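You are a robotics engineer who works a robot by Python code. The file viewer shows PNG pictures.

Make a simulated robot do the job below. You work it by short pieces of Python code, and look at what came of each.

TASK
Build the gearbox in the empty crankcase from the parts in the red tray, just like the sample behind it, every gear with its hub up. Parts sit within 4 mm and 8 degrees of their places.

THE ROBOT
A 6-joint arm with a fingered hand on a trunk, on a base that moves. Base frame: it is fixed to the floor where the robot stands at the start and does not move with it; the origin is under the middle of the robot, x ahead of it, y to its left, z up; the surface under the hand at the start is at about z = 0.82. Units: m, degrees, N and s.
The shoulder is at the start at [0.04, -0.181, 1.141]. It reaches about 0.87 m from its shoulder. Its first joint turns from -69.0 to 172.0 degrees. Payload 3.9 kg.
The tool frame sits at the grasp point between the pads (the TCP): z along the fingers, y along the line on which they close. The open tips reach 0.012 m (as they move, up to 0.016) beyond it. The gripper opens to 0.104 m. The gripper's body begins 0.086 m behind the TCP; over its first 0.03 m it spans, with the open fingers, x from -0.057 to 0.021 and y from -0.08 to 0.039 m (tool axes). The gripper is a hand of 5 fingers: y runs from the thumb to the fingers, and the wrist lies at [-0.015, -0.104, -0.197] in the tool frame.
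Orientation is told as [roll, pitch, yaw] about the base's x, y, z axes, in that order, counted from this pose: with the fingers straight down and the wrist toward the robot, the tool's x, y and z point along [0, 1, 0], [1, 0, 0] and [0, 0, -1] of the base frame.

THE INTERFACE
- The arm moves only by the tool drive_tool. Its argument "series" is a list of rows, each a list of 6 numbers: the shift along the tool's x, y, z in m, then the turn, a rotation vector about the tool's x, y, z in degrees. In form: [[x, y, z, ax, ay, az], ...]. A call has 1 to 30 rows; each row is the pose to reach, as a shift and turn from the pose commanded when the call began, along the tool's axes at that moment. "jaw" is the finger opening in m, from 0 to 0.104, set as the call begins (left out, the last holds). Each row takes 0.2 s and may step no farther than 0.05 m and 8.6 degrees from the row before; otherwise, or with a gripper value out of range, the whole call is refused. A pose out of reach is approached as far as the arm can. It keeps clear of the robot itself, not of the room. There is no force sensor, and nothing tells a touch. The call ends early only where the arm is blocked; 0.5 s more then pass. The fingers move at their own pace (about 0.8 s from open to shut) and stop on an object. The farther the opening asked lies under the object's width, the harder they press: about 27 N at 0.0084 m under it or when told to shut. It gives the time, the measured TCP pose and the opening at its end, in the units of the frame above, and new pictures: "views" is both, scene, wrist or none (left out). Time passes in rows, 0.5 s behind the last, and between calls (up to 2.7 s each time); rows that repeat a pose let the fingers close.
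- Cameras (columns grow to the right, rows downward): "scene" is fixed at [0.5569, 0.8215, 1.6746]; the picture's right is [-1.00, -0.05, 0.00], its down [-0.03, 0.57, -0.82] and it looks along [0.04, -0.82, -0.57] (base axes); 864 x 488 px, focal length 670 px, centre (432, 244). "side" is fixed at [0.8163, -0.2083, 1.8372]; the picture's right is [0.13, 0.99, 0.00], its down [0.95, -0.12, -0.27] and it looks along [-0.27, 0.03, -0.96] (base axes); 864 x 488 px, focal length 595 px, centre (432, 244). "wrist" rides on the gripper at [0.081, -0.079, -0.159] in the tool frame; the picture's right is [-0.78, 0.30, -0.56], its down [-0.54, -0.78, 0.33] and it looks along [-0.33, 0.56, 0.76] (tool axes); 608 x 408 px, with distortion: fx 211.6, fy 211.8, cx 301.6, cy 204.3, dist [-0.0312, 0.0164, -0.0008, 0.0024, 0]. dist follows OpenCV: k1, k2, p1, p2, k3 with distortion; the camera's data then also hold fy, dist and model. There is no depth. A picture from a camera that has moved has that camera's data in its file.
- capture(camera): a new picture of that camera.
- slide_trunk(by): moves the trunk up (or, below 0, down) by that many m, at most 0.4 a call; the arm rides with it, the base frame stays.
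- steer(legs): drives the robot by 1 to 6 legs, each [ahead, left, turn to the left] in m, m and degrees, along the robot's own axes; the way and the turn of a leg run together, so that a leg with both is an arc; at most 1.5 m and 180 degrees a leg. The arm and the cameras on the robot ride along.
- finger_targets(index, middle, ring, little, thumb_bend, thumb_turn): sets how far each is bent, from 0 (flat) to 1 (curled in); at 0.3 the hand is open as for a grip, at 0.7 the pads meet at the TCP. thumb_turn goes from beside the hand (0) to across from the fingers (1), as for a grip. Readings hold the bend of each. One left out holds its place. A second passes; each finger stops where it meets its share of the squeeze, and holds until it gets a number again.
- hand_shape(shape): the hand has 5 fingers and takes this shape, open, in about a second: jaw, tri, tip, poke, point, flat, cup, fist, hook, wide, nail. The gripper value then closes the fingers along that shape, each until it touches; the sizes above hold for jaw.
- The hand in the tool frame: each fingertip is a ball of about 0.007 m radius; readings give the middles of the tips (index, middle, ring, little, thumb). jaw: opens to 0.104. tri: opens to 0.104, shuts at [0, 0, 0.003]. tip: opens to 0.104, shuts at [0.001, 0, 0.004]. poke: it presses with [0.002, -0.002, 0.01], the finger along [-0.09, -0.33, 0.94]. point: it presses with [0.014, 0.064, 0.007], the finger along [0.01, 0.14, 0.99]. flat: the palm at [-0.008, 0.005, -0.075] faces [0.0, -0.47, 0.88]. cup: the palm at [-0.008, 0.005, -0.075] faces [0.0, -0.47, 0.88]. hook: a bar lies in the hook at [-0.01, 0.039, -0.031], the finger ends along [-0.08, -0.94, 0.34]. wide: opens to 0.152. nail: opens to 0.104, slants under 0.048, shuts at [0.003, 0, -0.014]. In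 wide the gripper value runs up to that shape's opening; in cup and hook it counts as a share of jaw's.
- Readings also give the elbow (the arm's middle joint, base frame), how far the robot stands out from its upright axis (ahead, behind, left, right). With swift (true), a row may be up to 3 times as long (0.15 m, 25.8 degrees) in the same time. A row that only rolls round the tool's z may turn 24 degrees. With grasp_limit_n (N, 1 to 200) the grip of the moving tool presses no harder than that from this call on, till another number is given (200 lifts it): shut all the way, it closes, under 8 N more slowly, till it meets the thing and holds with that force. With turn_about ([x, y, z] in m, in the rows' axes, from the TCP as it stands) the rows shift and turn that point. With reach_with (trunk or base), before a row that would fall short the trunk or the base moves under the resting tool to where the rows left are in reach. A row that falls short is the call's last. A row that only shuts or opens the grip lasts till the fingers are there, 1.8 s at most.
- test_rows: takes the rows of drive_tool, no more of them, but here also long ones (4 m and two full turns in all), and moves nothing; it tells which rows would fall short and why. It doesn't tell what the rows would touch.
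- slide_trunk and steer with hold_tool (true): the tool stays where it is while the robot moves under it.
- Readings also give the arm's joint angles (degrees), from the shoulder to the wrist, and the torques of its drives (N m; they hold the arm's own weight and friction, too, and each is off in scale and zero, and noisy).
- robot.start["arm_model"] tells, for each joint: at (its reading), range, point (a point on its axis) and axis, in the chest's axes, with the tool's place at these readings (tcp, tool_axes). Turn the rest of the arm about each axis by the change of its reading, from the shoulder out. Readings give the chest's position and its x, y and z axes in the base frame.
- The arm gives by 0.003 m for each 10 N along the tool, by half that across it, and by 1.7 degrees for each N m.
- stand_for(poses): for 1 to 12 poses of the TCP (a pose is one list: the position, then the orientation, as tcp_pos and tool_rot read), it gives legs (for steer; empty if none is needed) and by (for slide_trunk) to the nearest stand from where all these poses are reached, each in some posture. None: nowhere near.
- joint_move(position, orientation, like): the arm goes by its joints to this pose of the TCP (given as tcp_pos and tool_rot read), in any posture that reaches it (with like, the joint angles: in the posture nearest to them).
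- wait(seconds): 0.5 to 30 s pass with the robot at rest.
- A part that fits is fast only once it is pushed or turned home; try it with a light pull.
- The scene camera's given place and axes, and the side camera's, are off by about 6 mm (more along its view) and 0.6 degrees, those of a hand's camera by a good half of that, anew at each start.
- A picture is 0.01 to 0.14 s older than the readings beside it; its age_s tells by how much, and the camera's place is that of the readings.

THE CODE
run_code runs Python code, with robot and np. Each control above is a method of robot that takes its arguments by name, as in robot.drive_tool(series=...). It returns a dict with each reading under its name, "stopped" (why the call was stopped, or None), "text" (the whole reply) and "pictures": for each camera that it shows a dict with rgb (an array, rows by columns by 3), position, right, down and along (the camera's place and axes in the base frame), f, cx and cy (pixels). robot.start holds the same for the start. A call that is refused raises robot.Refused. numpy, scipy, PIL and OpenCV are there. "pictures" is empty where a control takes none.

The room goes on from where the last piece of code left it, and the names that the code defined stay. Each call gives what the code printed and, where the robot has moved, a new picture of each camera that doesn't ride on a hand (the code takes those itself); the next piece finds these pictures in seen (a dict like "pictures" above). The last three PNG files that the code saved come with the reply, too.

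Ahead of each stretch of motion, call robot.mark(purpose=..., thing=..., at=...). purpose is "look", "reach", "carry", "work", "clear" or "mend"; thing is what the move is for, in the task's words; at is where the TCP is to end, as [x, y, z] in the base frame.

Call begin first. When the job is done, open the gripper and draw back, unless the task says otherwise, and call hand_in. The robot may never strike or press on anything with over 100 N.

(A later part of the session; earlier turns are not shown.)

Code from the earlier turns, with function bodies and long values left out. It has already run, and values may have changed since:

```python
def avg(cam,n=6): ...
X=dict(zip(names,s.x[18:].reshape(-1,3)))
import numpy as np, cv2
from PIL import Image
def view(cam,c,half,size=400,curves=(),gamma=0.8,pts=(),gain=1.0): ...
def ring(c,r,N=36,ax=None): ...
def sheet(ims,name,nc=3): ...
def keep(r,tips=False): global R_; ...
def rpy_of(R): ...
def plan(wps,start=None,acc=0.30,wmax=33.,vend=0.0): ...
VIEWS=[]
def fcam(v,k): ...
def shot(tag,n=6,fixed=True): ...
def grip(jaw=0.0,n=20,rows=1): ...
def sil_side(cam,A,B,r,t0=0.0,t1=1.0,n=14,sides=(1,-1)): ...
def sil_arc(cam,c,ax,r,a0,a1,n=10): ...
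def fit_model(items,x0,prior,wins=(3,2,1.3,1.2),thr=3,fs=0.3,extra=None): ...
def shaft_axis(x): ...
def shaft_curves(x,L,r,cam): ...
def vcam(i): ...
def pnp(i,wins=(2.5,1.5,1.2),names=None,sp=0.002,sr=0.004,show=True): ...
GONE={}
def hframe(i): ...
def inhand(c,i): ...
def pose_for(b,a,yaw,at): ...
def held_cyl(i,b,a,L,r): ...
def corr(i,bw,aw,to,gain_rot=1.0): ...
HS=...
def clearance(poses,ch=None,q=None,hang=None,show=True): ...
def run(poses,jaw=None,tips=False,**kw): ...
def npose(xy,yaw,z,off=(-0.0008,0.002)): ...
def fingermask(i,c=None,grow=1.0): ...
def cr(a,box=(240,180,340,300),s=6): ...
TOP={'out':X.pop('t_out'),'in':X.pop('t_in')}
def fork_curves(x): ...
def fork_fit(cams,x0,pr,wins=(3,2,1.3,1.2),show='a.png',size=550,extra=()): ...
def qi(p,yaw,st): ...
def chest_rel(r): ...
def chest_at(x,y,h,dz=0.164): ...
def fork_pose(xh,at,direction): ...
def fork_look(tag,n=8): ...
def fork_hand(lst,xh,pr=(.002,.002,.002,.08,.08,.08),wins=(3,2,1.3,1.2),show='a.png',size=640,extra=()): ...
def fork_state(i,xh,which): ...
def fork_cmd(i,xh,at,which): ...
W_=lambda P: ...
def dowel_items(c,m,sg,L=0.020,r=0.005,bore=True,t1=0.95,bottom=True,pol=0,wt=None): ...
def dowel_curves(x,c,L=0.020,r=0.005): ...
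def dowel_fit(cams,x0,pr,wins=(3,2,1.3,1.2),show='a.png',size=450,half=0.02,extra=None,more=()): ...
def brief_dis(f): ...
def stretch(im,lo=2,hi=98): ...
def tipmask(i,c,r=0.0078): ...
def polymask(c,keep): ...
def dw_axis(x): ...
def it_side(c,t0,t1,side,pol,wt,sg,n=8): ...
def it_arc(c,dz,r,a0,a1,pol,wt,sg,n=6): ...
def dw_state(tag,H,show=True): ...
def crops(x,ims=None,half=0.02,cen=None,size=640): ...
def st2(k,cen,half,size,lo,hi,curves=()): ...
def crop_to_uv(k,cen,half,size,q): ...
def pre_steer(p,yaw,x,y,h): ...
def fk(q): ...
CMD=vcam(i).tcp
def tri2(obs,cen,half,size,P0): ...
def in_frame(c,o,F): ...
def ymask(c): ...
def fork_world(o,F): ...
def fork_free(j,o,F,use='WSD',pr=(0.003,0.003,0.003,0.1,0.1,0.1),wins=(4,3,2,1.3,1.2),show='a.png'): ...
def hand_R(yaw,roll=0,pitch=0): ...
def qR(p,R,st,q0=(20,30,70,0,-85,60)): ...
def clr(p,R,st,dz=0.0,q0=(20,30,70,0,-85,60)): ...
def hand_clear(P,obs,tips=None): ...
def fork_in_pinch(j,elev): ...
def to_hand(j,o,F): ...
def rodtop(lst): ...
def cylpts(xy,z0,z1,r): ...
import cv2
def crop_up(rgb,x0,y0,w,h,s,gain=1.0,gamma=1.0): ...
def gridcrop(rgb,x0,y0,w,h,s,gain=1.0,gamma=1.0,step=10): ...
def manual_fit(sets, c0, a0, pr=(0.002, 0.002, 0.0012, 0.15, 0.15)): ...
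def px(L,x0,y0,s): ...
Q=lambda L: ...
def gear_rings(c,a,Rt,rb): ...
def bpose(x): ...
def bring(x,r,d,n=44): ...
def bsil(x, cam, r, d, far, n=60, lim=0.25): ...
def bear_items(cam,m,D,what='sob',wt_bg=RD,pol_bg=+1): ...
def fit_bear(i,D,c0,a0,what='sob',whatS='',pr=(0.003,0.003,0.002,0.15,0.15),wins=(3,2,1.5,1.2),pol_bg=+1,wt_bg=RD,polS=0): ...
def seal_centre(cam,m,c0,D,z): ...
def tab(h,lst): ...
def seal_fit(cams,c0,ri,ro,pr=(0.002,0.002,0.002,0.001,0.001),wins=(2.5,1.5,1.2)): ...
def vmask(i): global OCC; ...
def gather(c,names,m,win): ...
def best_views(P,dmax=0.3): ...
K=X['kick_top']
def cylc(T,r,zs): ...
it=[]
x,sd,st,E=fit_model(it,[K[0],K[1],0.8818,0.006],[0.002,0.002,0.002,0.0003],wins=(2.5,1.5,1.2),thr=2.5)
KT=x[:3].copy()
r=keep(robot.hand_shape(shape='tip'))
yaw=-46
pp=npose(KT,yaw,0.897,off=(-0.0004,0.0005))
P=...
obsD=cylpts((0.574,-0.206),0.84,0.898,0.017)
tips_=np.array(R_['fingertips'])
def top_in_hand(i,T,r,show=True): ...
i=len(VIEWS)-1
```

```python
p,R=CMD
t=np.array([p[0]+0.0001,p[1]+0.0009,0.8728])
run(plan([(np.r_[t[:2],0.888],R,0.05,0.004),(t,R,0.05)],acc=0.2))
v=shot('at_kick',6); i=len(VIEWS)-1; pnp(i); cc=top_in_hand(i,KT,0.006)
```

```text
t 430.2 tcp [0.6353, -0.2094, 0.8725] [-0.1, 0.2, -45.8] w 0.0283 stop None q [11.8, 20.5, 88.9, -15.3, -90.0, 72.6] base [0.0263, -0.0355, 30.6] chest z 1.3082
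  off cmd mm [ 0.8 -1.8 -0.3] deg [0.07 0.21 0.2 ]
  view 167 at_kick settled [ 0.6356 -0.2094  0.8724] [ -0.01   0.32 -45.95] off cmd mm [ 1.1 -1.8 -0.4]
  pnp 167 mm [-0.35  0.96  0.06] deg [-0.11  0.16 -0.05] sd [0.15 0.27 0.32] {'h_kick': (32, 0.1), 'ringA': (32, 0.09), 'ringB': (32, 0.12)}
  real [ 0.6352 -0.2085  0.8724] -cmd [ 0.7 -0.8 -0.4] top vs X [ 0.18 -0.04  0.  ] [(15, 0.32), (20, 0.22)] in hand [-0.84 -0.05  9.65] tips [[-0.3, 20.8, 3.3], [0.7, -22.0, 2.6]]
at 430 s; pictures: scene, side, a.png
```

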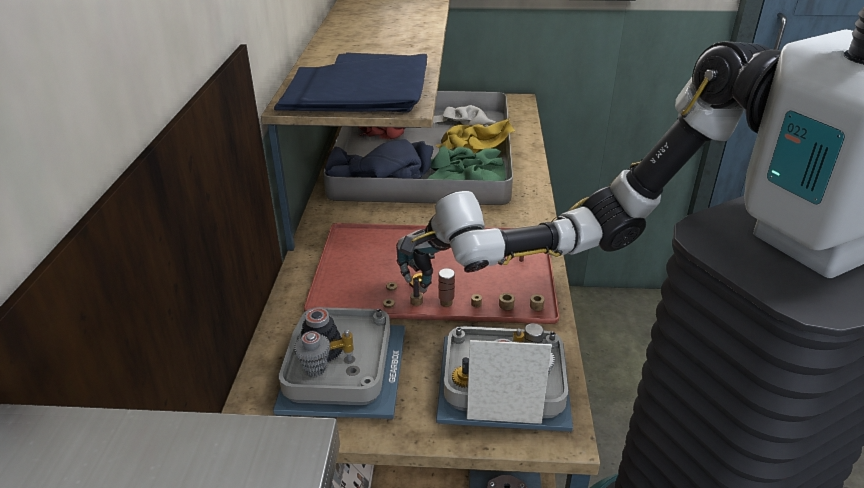

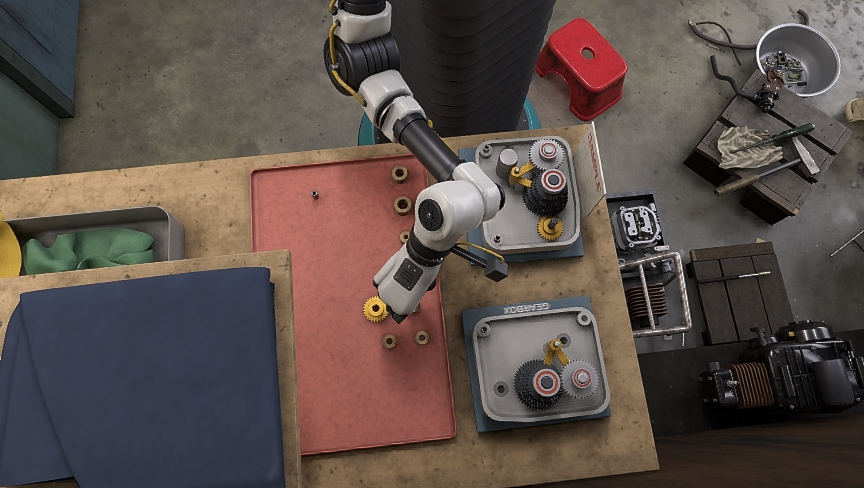

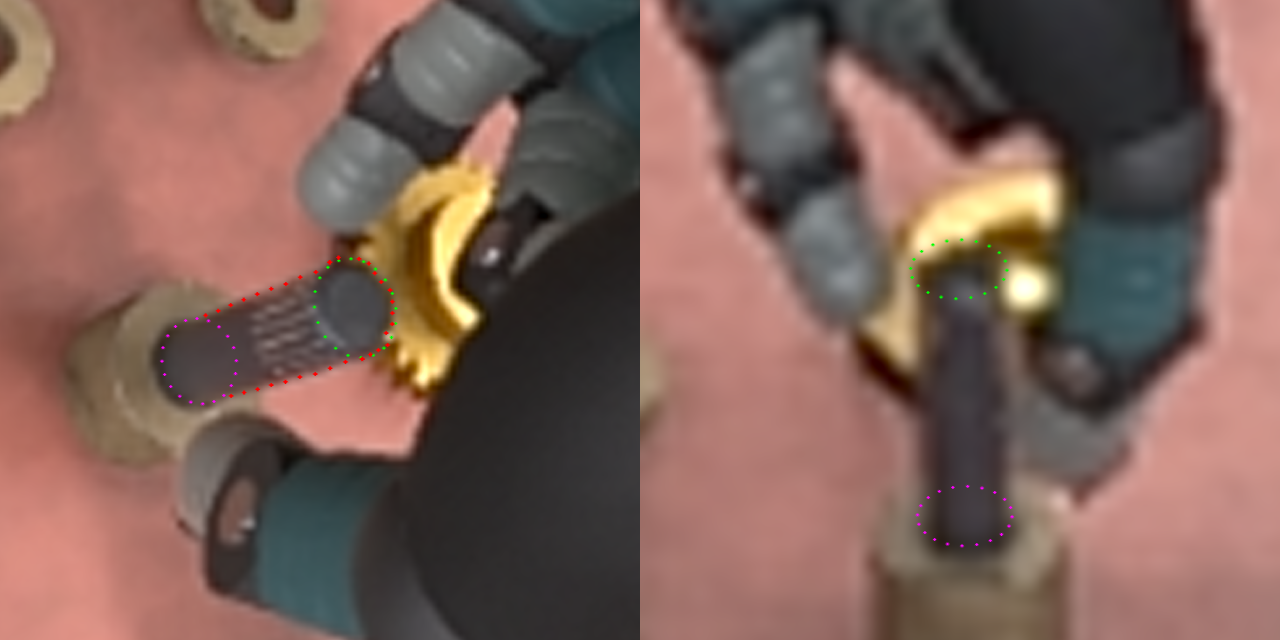

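```python
grip(0.0,7,rows=2)
v=shot('grip_kick',6); i=len(VIEWS)-1; pnp(i,show=False); cc=top_in_hand(i,KT,0.006)
```

```text
t 432.1 tcp [0.6355, -0.2096, 0.8729] [-0.1, 0.1, -45.8] w 0.0065 stop None q [11.8, 20.5, 88.9, -15.3, -90.0, 72.7] base [0.0263, -0.0355, 30.6] chest z 1.3082
bend [0.68, 0.97, 0.99, 1.0, 0.66, 1.0] tips [[0.0009, 0.0081, 0.0039], [-0.009, -0.0037, -0.0543], [-0.0254, -0.0066, -0.0627], [-0.0356, -0.0072, -0.067], [0.0008, -0.0133, 0.0031]]
  view 168 grip_kick settled [ 0.6358 -0.2096  0.8727] [  0.02   0.26 -45.95] off cmd mm [ 1.3 -2.  -0.1]
  real [ 0.6353 -0.2085  0.8727] -cmd [ 0.8 -0.9 -0.1] top vs X [0.32 0.71 0.  ] [(8, 0.21), (5, 0.49)] in hand [-1.36  0.57  9.33] tips [[0.9, 8.1, 3.9], [0.8, -13.3, 3.1]]
at 432 s; pictures: scene, side, a.png
```

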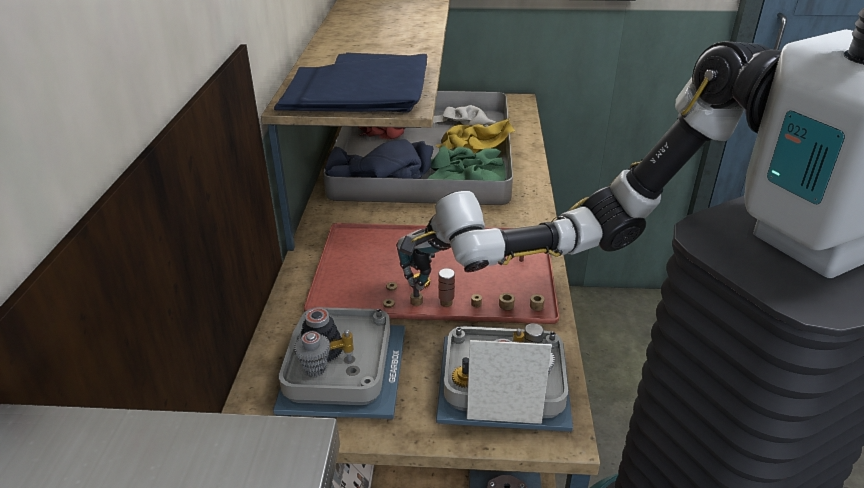

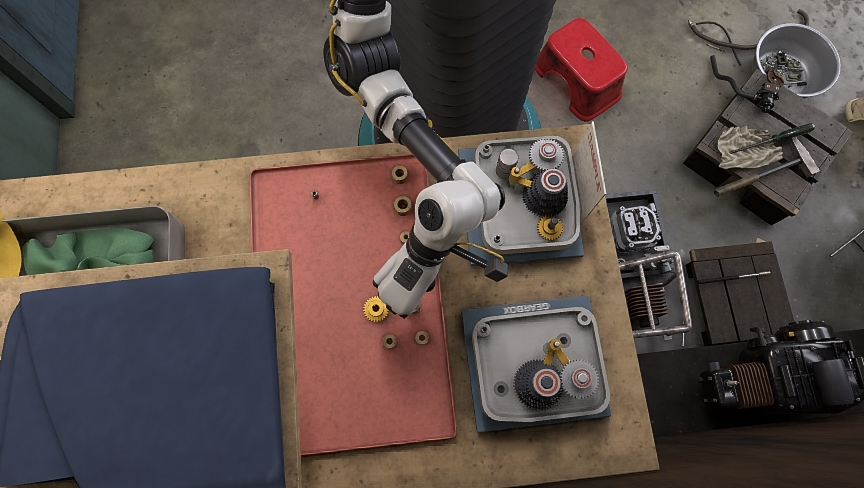

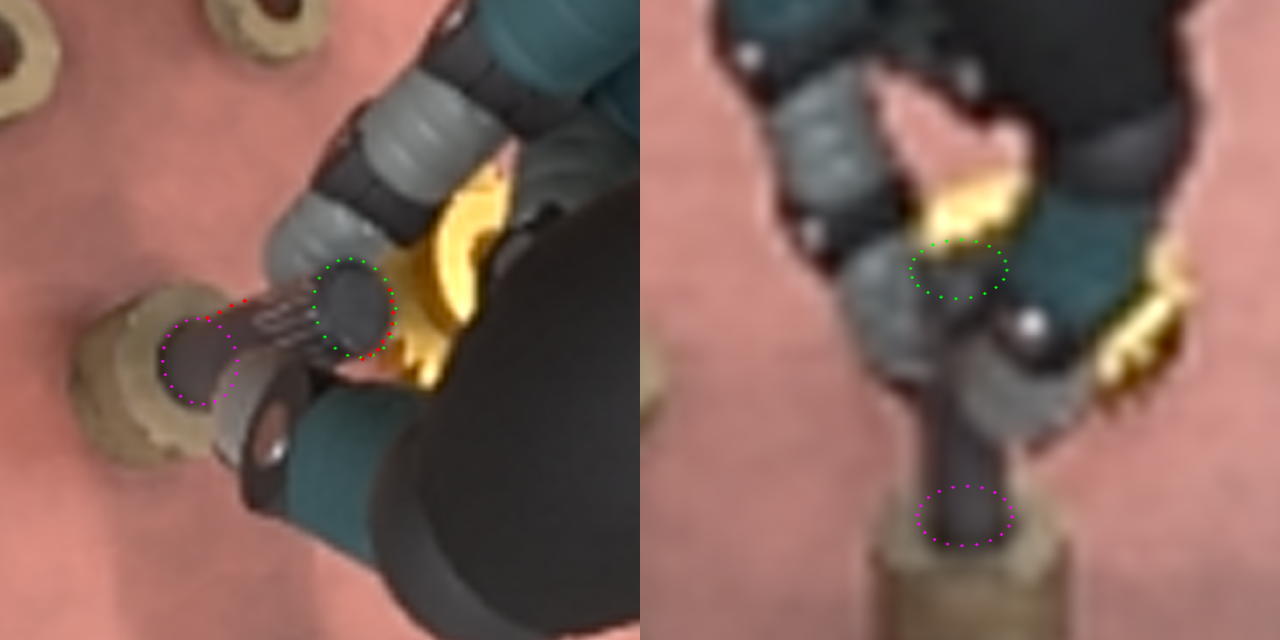

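```python
robot.mark(purpose='carry',thing='kick shaft',at=[0.7905,-0.0853,0.899])
GONE['kick_top']=len(VIEWS)
pt,RH=hframe(i); Lk=0.060
b=RH.T@(np.r_[cc[:2],KT[2]-Lk]-pt); a=RH.T@np.array([0,0,1.]); print(b,a)
p,R=CMD
run([(p+[0,0.0005*min(1,dz/0.01),dz],R) for dz in (0.003,0.008,0.015,0.023,0.031,0.038)],tips=True)
v=shot('lift_kick',10); i=len(VIEWS)-1; v['held']=held_cyl(i,b,a,Lk,0.008); pnp(i); v['S']=avg('scene',10)
def fit_pin(i,b,a,L,r,use='WS',t1W=0.62,t1S=0.6,pr=(0.004,0.004,0.001,0.08,0.08,0.0002),wins=(4,2.5,1.3,1.2),top=True,wt=None,show=True,thr=2.5):
    it=[]; cams=[]
    for k in use:
        c=vcam(i) if k=='W' else fcam(VIEWS[i],k); m=fingermask(i,c,0.9); c=inhand(c,i); cams.append(c); sg=0.25 if k=='W' else 0.4; n0=len(it)
        def ends(x): 
            bb,aa=shaft_axis(x); return bb,aa,bb+L*aa
        it.append((c,m,(lambda x,c,t1=(t1W if k=='W' else t1S): sil_side(c,ends(x)[0],ends(x)[2],r+x[5],0.04,t1,14)),0,wt,sg))
        it.append((c,m,(lambda x,c: sil_arc(c,ends(x)[0]+0.0005*ends(x)[1],ends(x)[1],r+x[5]-0.0002,-75,75,10)),0,wt,sg*1.3))
        if top and k=='W': it.append((c,m,(lambda x,c: sil_arc(c,ends(x)[2]-0.0006*ends(x)[1],ends(x)[1],r+x[5],95,265,12)),0,None,0.4))
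        c.rng=(n0,len(it))
    x,sd,st,E=fit_model(it,[*b,a[0]/a[2],a[1]/a[2],0],pr,wins=wins,thr=thr); b2,a2=shaft_axis(x)
    print('  foot in hand',np.round(b2*1000,2),'tilt',np.round(np.degrees(x[3:5]),2),'dr',round(x[5]*1000,2),'sd',np.round(sd[:3]*1000,2),np.round(np.degrees(sd[3:5]),2),st)
    if show: sheet([view(c,b2+0.5*L*a2,L*0.68,640,shaft_curves(x,L,r,c),gain=1.25,pts=np.vstack(E[c.rng[0]:c.rng[1]])) for c in cams],'a.png',len(cams))
    return b2,a2
o=fit_pin(i,b,a,Lk,0.006)
```

```text
[-0.001   0.0007 -0.0507] [-0.0053 -0.0026  1.    ]
t 433.7 tcp [0.6343, -0.2094, 0.9117] [-0.1, 0.2, -45.8] w 0.0075 stop None q [13.2, 22.1, 94.0, -13.9, -96.1, 70.6] base [0.0263, -0.0355, 30.6] chest z 1.3082
bend [0.68, 1.0, 1.0, 1.0, 0.66, 1.0] tips [[0.0009, 0.0081, 0.0039], [-0.0083, -0.0018, -0.0585], [-0.0249, -0.0038, -0.0657], [-0.0373, -0.0068, -0.0703], [0.0008, -0.0133, 0.0031]]
  off cmd mm [-0.2 -2.3  0.9] deg [0.07 0.21 0.2 ]
  view 169 lift_kick settled [ 0.6345 -0.2078  0.9109] [ -0.04   0.22 -45.96] off cmd mm [ 0.  -0.7  0.1]
  pnp 169 mm [ 0.6   0.09 -0.42] deg [-0.    0.09 -0.01] sd [0.28 0.36 0.34] {'h_kick': (32, 0.09), 'ringA': (32, 0.09), 'ringB': (32, 0.11)}
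  foot in hand [ -1.71   0.09 -49.95] tilt [ 1.29 -0.32] dr -0.23 sd [0.31 0.31 0.71] [0.41 0.31] [(17, 0.23), (10, 0.23), (7, 0.27), (21, 0.24), (10, 0.37)]
at 434 s; pictures: scene, side, a.png
```

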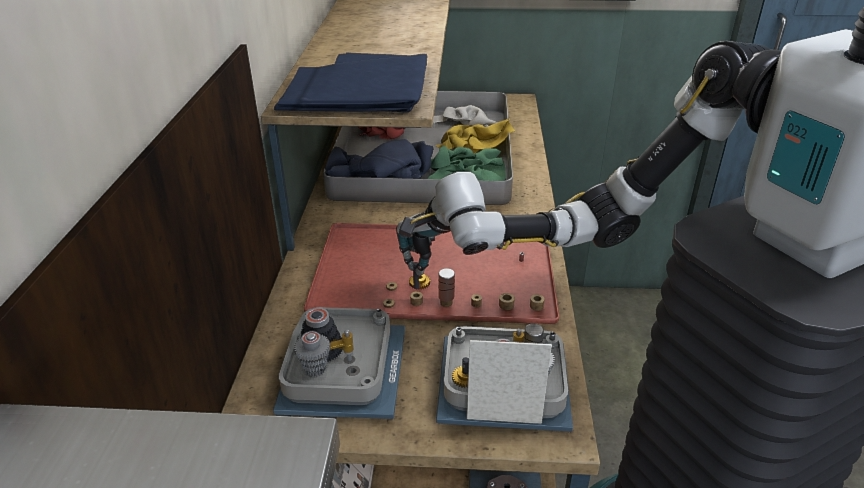

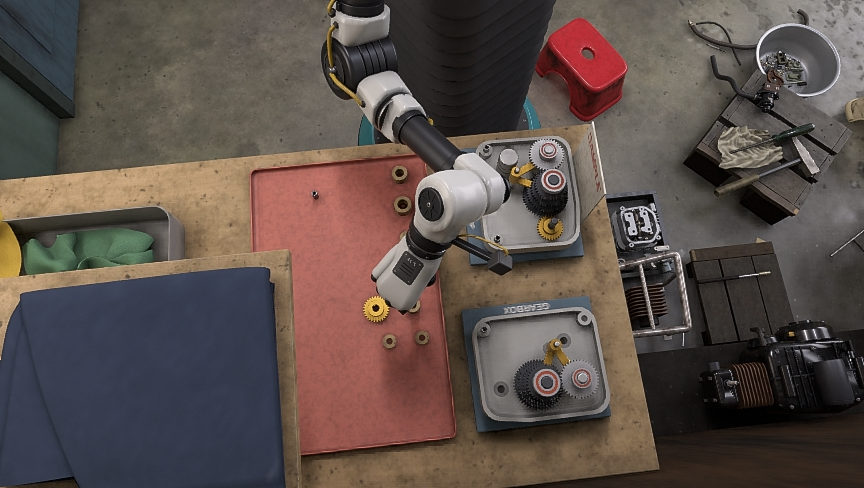

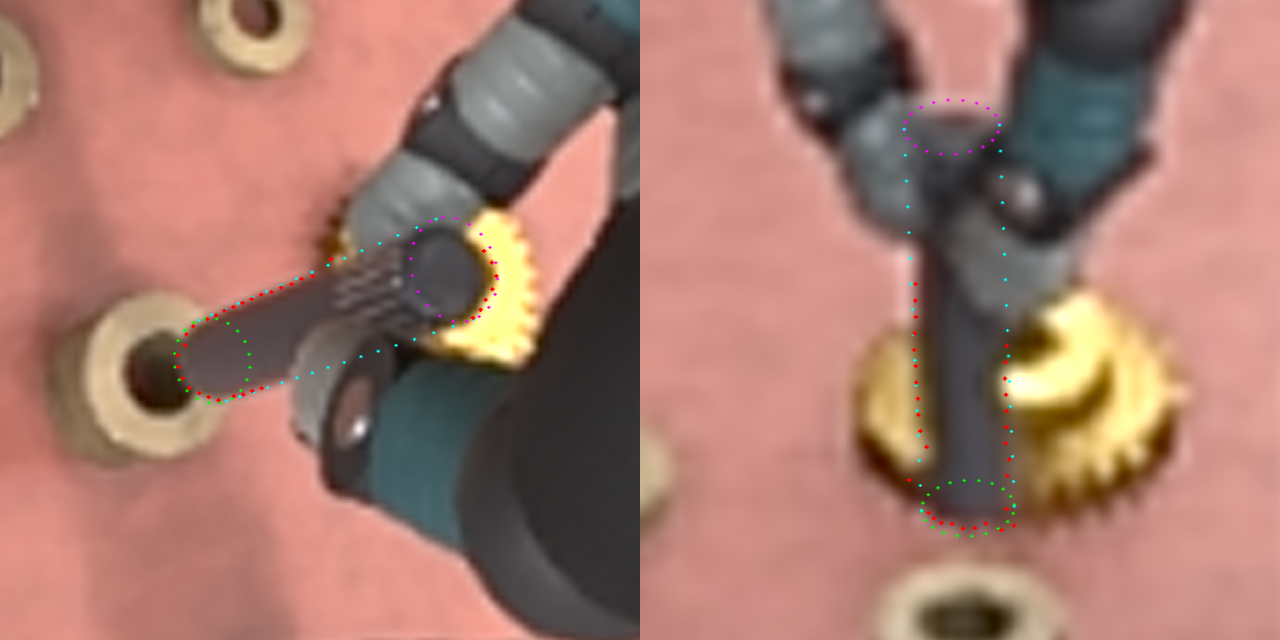

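```python
b,a=o
Hk=X['h_kick'].copy(); print(Hk)
obsC=np.vstack([cylpts(TOP['out'][:2],0.9293,0.9417,0.0205),cylpts(TOP['out'][:2],0.9133,0.9213,0.028),cylpts(TOP['out'][:2],0.897,0.9053,0.032),cylpts(TOP['out'][:2],0.881,0.8893,0.0365),cylpts(TOP['out'][:2],0.865,0.8733,0.041),
  cylpts(TOP['in'][:2],0.9293,0.9417,0.0155),cylpts(TOP['in'][:2],0.9133,0.9213,0.030),cylpts(TOP['in'][:2],0.897,0.9053,0.026),cylpts(TOP['rod'][:2],0.88,0.922,0.0085),cylpts(TOP['rod'][:2],0.92,0.93,0.004),cylpts((0.6956,-0.0995),0.87,0.89,0.005)])
pa,Ra=pose_for(b,a,0,Hk+[0,0,0.008]); print(pa)
P=plan([(np.array([0.665,-0.20,0.945]),-38,0.15,0.03),(np.array([0.775,-0.125,0.957]),-6,0.15,0.02),(np.array([pa[0],pa[1]-0.002,0.947]),Ra,0.08,0.01),(pa,Ra,0.05)],acc=0.2)
clearance(P)
print(hand_clear(P+[(np.array([pa[0],pa[1],0.899]),Ra)],obsC))
for p,R in P: print(np.round(p,3),end=' ')
```

```text
[ 0.7899 -0.0848  0.8652]
[ 0.7905 -0.0846  0.9232]
rows 13 err 0.0 qmin [ 14.  16.  54. -13. -95.  23.] qmax [ 43.  24.  93.  -1. -61.  70.] qend [ 43.  16.  54.  -3. -61.  24.] near {}
[(0.107, 4), (0.104, 4), (0.098, 4), (0.086, 4), (0.075, 4), (0.071, 4), (0.074, 4), (0.069, 0), (0.052, 0), (0.038, 0), (0.028, 0), (0.025, 0), (0.024, 0), (0.017, 0)]
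[ 0.638 -0.206  0.915] [ 0.648 -0.204  0.925] [ 0.664 -0.198  0.939] [ 0.686 -0.186  0.947] [ 0.709 -0.17   0.95 ] [ 0.731 -0.155  0.952] [ 0.754 -0.14   0.955] [ 0.773 -0.123  0.955] [ 0.782 -0.107  0.952] [ 0.788 -0.093  0.948] [ 0.79  -0.086  0.939] [ 0.79  -0.085  0.929] [ 0.79  -0.085  0.923]
at 434 s; pictures: none, as the robot has not moved
```

```python
run(P,tips=True)
def pin_state(tag,H,L,r,rh,use='W',pr=(0.0015,0.0015,0.0004,0.03,0.03,0.0001),**kw):
    v=shot(tag,10); i=len(VIEWS)-1; v['held']=held_cyl(i,b,a,L,r+0.0015); pnp(i); v['S']=avg('scene',8)
    o=fit_pin(i,b,a,L,r,use=use,pr=pr,wins=(2.5,1.5,1.2),show=False,**kw); pt,RH=hframe(i)
    for nm,(bb,aa) in (('old',(b,a)),('fit',o)): print('  ',nm,'foot-hole mm',np.round((pt+RH@bb-H)*1000,2),'axis',np.round(np.degrees(RH@aa)[:2],2))
    print('   real',np.round(pt,4),'-cmd',np.round((pt-CMD[0])*1000,1),'torq',R_['joint torques'])
    bw=pt+RH@o[0]; aw=RH@o[1]; x=np.r_[bw,aw[0]/aw[2],aw[1]/aw[2],0]
    sheet([view(c,H+[0,0,0.025],0.045,640,shaft_curves(x,L,r,c)+[ring(H,rh,20),ring(H,0.012,30)],gain=1.3) for c in (vcam(i),fcam(v,'S'))],'a.png',2)
    A,B=VIEWS[i-1]['W'],v['W']; bx=(225,185,325,305)
    Image.fromarray(np.clip(np.hstack([cr(A,bx),cr(B,bx),128+3*(cr(B,bx)-cr(A,bx))]),0,255).astype(np.uint8)).save('b.png')
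    return i,o
i,o=pin_state('over_kick',Hk,Lk,0.006,0.006)
```

```text
t 437.5 tcp [0.7912, -0.0854, 0.924] [-0.1, -1.2, 0.1] w 0.0075 stop None q [42.0, 16.3, 55.6, -2.5, -62.6, 23.8] base [0.0263, -0.0355, 30.6] chest z 1.3092
bend [0.68, 1.0, 1.0, 1.0, 0.66, 1.0] tips [[0.0009, 0.0081, 0.0039], [-0.0083, -0.0018, -0.0585], [-0.0249, -0.0038, -0.0657], [-0.0373, -0.0068, -0.0703], [0.0008, -0.0133, 0.0031]]
  off cmd mm [ 0.7 -0.8  0.8] deg [0.22 0.09 0.1 ]
  view 170 over_kick settled [ 0.7919 -0.0844  0.9237] [-0.08 -1.16 -0.  ] off cmd mm [1.4 0.2 0.5]
  pnp 170 mm [-0.32 -1.15 -1.37] deg [-0.03 -0.05 -0.  ] sd [0.09 0.04 0.15] {'h_kick': (18, 0.12), 'h_drum': (32, 0.14), 'ringA': (32, 0.11), 'ringB': (32, 0.14), 'bLp': (32, 0.18), 'bSp': (28, 0.35)}
  foot in hand [ -1.28  -0.13 -50.01] tilt [-0.75  0.2 ] dr -0.08 sd [0.22 0.23 0.39] [0.36 0.3 ] [(18, 0.48), (9, 0.39), (8, 0.46)]
   old foot-hole mm [ 1.02 -0.77  7.16] axis [ 0.08 -0.21]
   fit foot-hole mm [ 1.45 -0.98  7.11] axis [-1.97  0.31]
   real [ 0.7916 -0.0856  0.9224] -cmd [ 1.1 -1.  -0.8] torq [20.48, 4.8, -0.69, 7.64, -1.25, 0.91, 0.08]
at 437 s; pictures: scene, side, a.png, b.png
```

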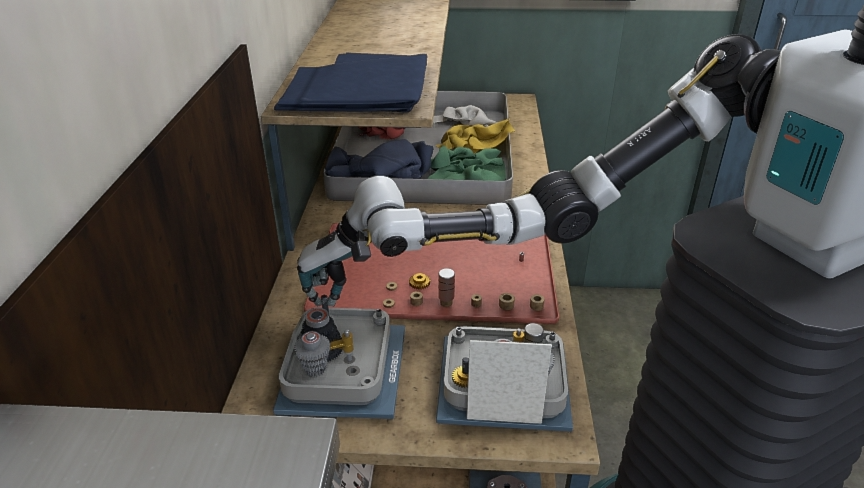

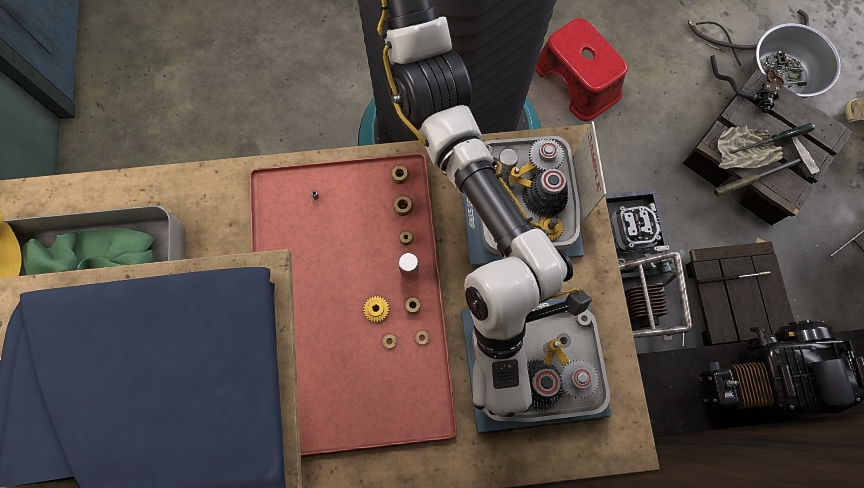

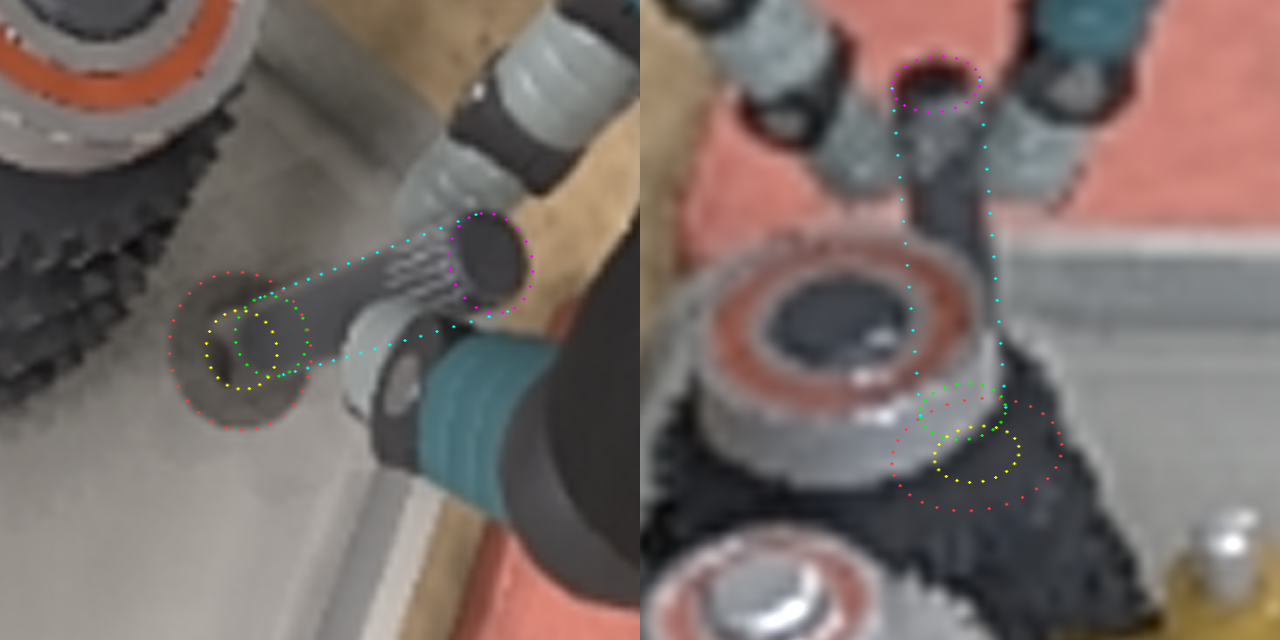

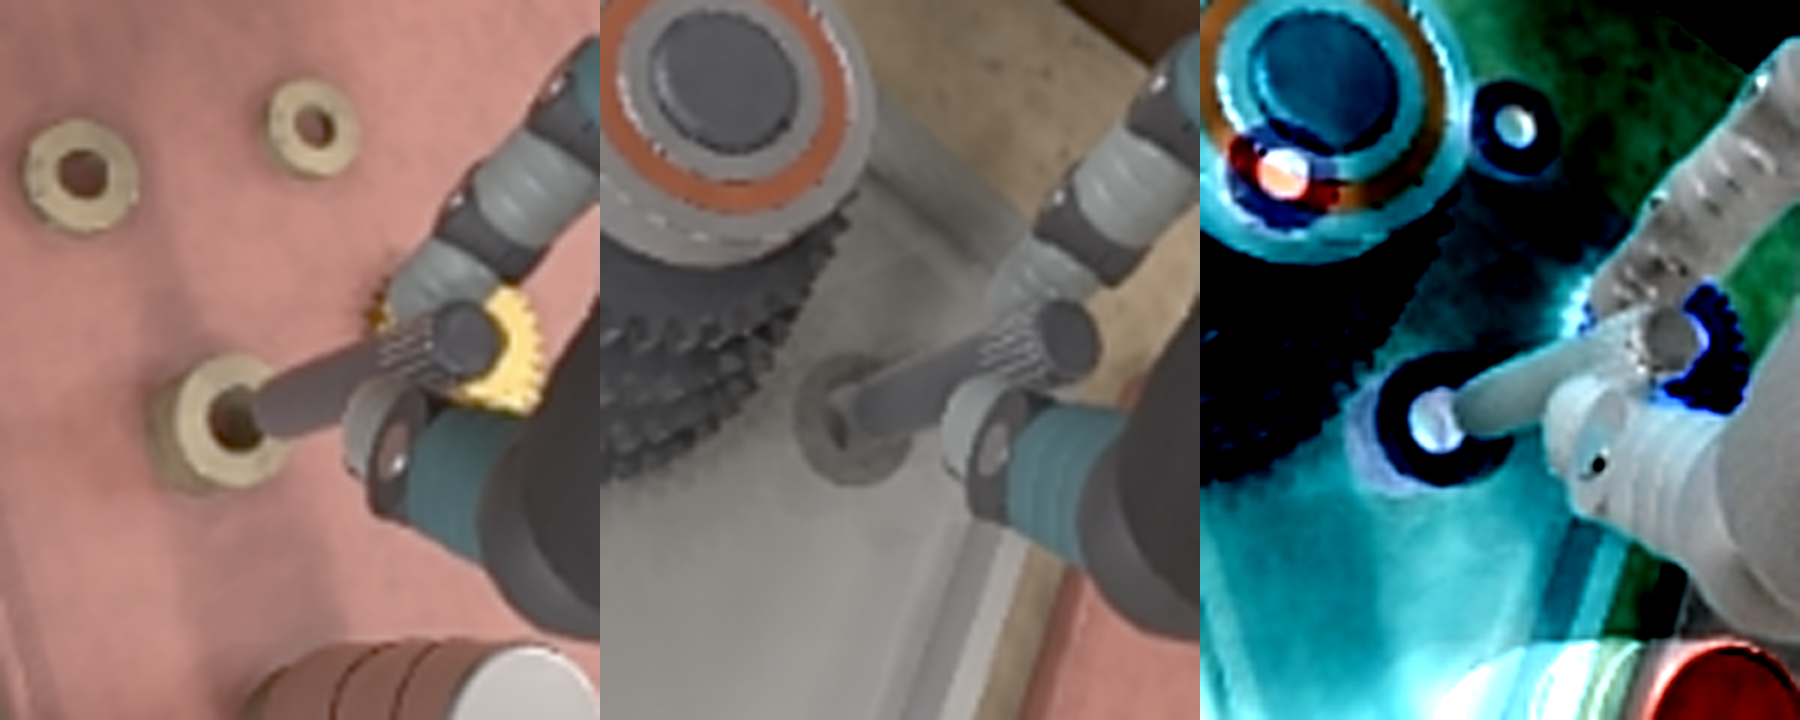

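```python
def pin_joint(lst,b,a,L,r,pr=(0.003,0.003,0.0005,0.06,0.06,0.0002,0.0003),wins=(3,2,1.3,1.2),show='a.png'):
    it=[]; cams=[]
    def ends(x):
        bb,aa=shaft_axis(x); return bb,aa,bb+L*aa
    for i,k,what,t0,t1,wt in lst:
        c=vcam(i) if k=='W' else fcam(VIEWS[i],k); m=fingermask(i,c,0.95); c=inhand(c,i); cams.append(c); sg=0.25 if k=='W' else 0.35; n0=len(it); q=5 if k=='W' else 6
        if 's' in what: it.append((c,m,(lambda x,c,t0=t0,t1=t1,q=q: sil_side(c,ends(x)[0],ends(x)[2],r+x[q],t0,t1,14)),0,wt,sg))
        if 'b' in what: it.append((c,m,(lambda x,c,q=q: sil_arc(c,ends(x)[0]+0.0005*ends(x)[1],ends(x)[1],r+x[q]-0.0002,-75,75,10)),0,wt,sg*1.3))
        if 't' in what: it.append((c,m,(lambda x,c,q=q: sil_arc(c,ends(x)[2]-0.0006*ends(x)[1],ends(x)[1],r+x[q]-0.0001,85,275,14)),0,None,0.35))
        c.rng=(n0,len(it))
    x,sd,st,E=fit_model(it,[*b,a[0]/a[2],a[1]/a[2],0,0],pr,wins=wins,thr=2.5); b2,a2=shaft_axis(x)
    print('  foot in hand',np.round(b2*1000,2),'tilt',np.round(np.degrees(x[3:5]),2),'dr',np.round(x[5:]*1000,2),'sd',np.round(sd[:3]*1000,2),np.round(np.degrees(sd[3:5]),2),st)
    if show: sheet([view(c,b2+0.5*L*a2,L*0.62,480,shaft_curves(x[:6],L,r,c),gain=1.25,pts=np.vstack(E[c.rng[0]:c.rng[1]])) for c in cams],show,min(4,len(cams)))
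    return b2,a2
o=pin_joint([(169,'W','sb',0.04,0.6,None),(170,'W','st',0.25,0.62,None),(169,'S','s',0.05,0.62,None),(170,'S','st',0.56,0.72,None)],np.array([-0.0013,0,-0.0504]),np.array([0,0,1.]),Lk,0.006)
pt,RH=hframe(170); print(np.round((pt+RH@o[0]-Hk)*1000,2),np.round(np.degrees(RH@o[1])[:2],2))
```

```text
foot in hand [ -1.83   0.27 -49.71] tilt [ 0.1  -0.11] dr [-0.28 -0.28] sd [0.19 0.19 0.33] [0.24 0.24] [(18, 0.16), (10, 0.17), (14, 0.49), (9, 0.16), (18, 0.16), (5, 0.43), (14, 0.11)]
[ 0.9  -0.58  7.4 ] [-1.11  0.  ]
at 437 s; pictures: a.png
```

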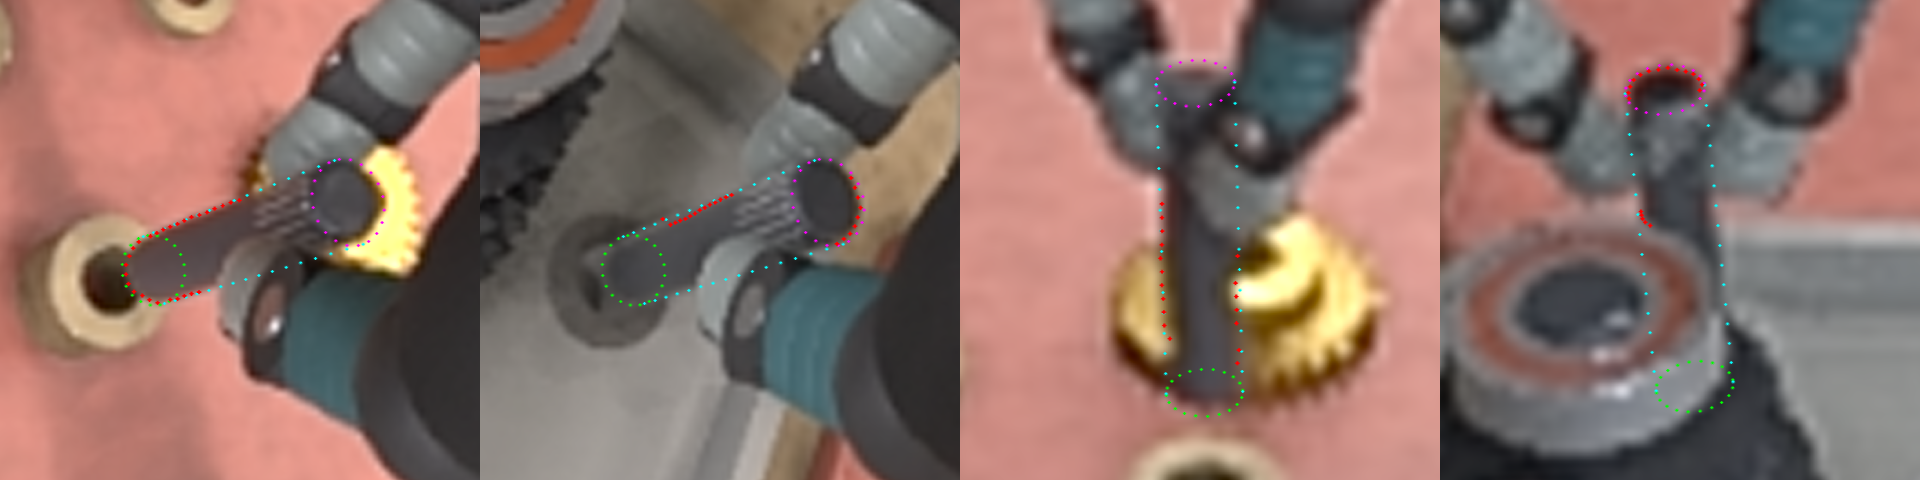

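```python
b=np.array([-0.0017,0.0002,-0.0498]); a=o[1]
pt,RH=hframe(i); bw=pt+RH@b
pc,Rc=corr(i,bw,RH@a,np.array([bw[0]-0.0003,bw[1]+0.0004,Hk[2]+0.002]),0.9); print(pc-CMD[0])
run(plan([(pc+[0,0,0.002],Rc,0.03,0.002),(pc,Rc,0.02)]))
i,o=pin_state('near_kick',Hk,Lk,0.006,0.006)
```

```text
[ 0.0006  0.0004 -0.0053]
t 438.3 tcp [0.7909, -0.0845, 0.9192] [0.0, -0.3, 0.1] w 0.0069 stop None q [42.8, 16.2, 53.7, -2.3, -62.3, 23.5] base [0.0263, -0.0355, 30.6] chest z 1.3092
  off cmd mm [-0.1 -0.3  1.3] deg [ 0.32 -0.01  0.1 ]
  view 171 near_kick settled [ 0.7924 -0.0855  0.9168] [-0.03 -0.24 -0.08] off cmd mm [ 1.4 -1.3 -1.1]
  pnp 171 mm [-0.78  0.45  0.77] deg [-0.08 -0.02  0.08] sd [0.08 0.04 0.14] {'h_kick': (21, 0.13), 'h_drum': (32, 0.12), 'ringA': (32, 0.13), 'ringB': (32, 0.14), 'bLp': (32, 0.16), 'bSp': (30, 0.5)}
  foot in hand [ -2.85   1.75 -49.94] tilt [ 1.07 -1.82] dr -0.19 sd [0.3  0.3  0.39] [0.48 0.38] [(19, 0.52), (6, 0.43), (8, 0.72)]
   old foot-hole mm [ 0.3  -0.1   2.49] axis [-0.16 -0.01]
   fit foot-hole mm [-0.84  1.46  2.34] axis [ 0.8  -1.71]
   real [ 0.7917 -0.085   0.9175] -cmd [ 0.6 -0.8 -0.3] torq [20.54, 4.98, -0.6, 7.45, -1.11, 0.87, 0.02]
at 438 s; pictures: scene, side, a.png, b.png
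```

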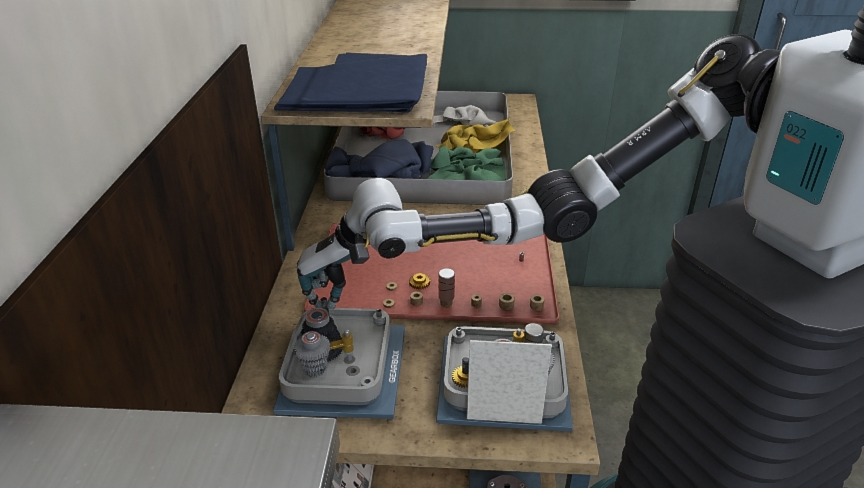

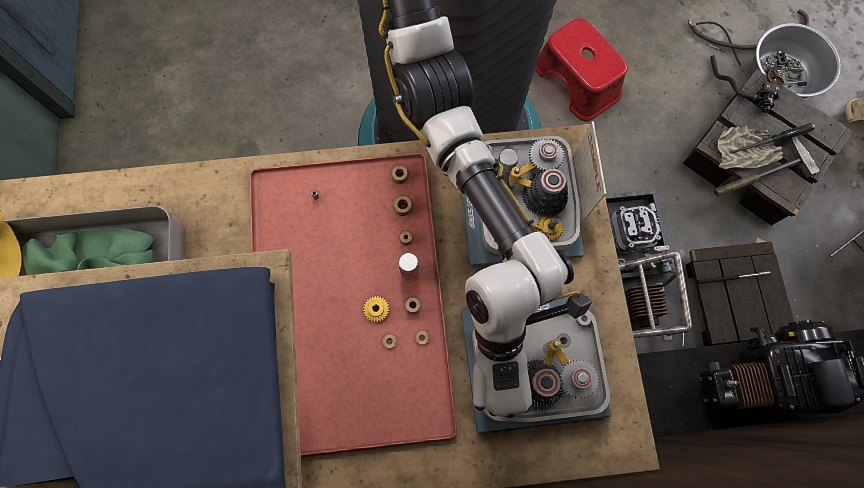

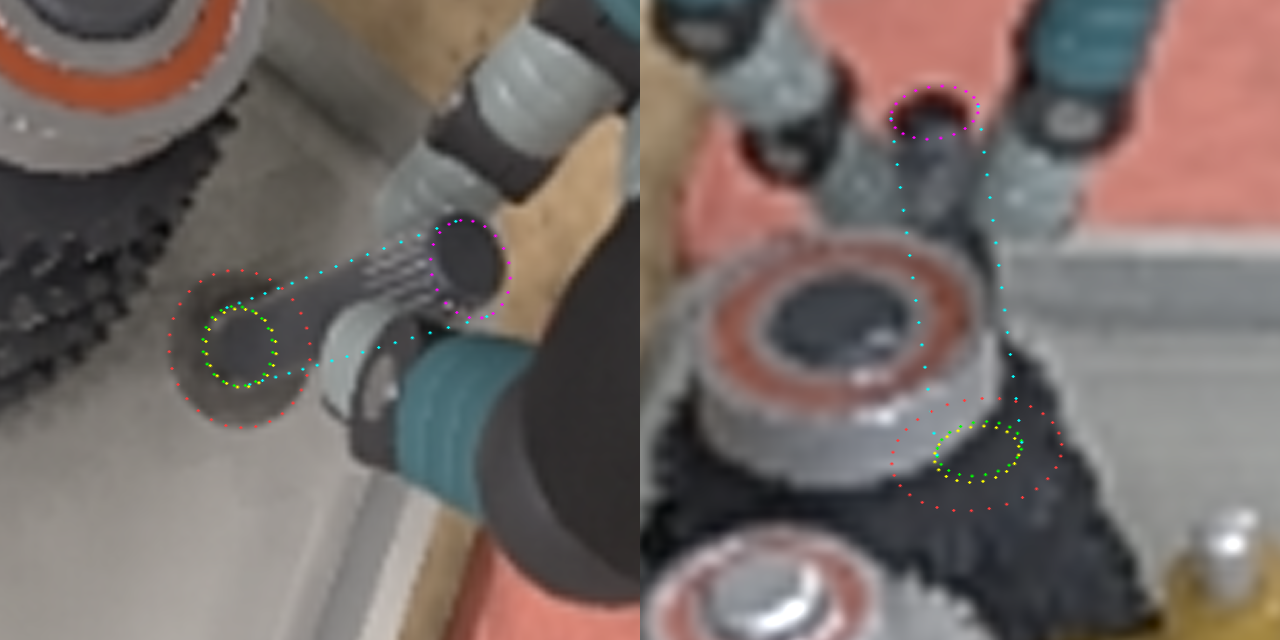

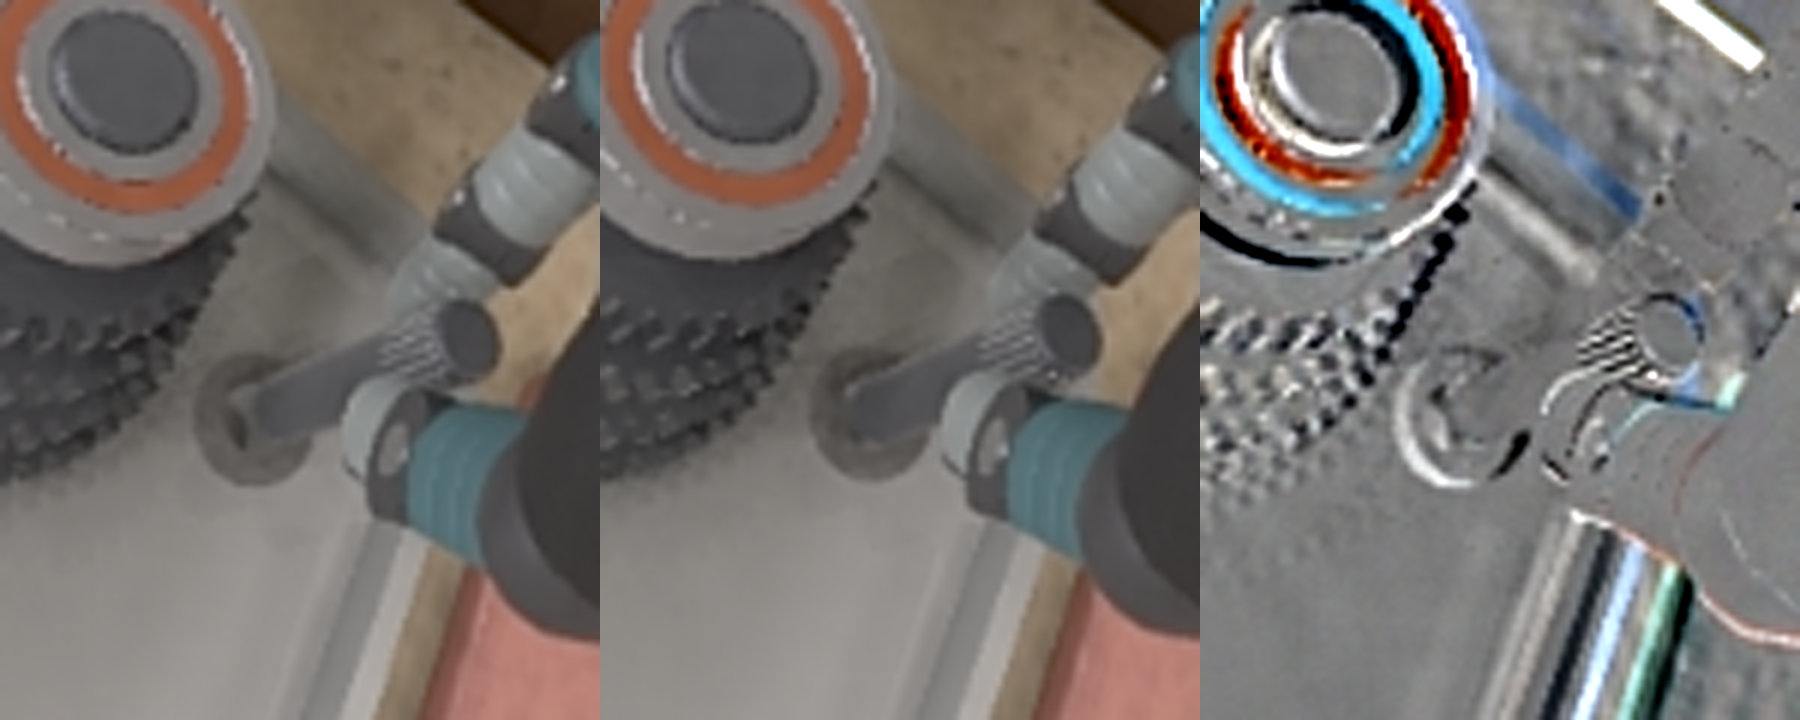

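```python
def zoom_foot(i,H,L,r,rh,half=0.018,lo=30,hi=110,name='a.png'):
    pt,RH=hframe(i); bw=pt+RH@b; aw=RH@a; x=np.r_[bw,aw[0]/aw[2],aw[1]/aw[2],0]; c=vcam(i)
    uv=c.proj((H+[0,0,0.004])[None])[0]; n=int(half/0.001*1.0); x0,y0=int(uv[0])-n,int(uv[1])-n; s=int(800/(2*n))
    im=np.asarray(VIEWS[i]['W']['fl'],float)[y0:y0+2*n,x0:x0+2*n]; g=im.mean(2); lo,hi=np.percentile(g,1)-3,np.percentile(g,85)
    im=np.clip((im-lo)/(hi-lo)*255,0,255); A=cv2.resize(im.astype(np.float32),None,fx=s,fy=s,interpolation=cv2.INTER_CUBIC).clip(0,255).astype(np.uint8); B=A.copy()
    for cu,col in zip(shaft_curves(x,L,r,c)+[ring(H,rh,30),ring(H,0.012,40)],[(0,255,0),(255,0,255),(0,255,255),(255,255,0),(255,0,0)]):
        for u in c.proj(cu): cv2.circle(B,(int((u[0]-x0+0.5)*s),int((u[1]-y0+0.5)*s)),2,col,-1)
    Image.fromarray(np.hstack([A,B])).save(name)
zoom_foot(170,Hk,Lk,0.006,0.006,name='b.png'); zoom_foot(171,Hk,Lk,0.006,0.006)
```

```text
at 438 s; pictures: b.png, a.png
```

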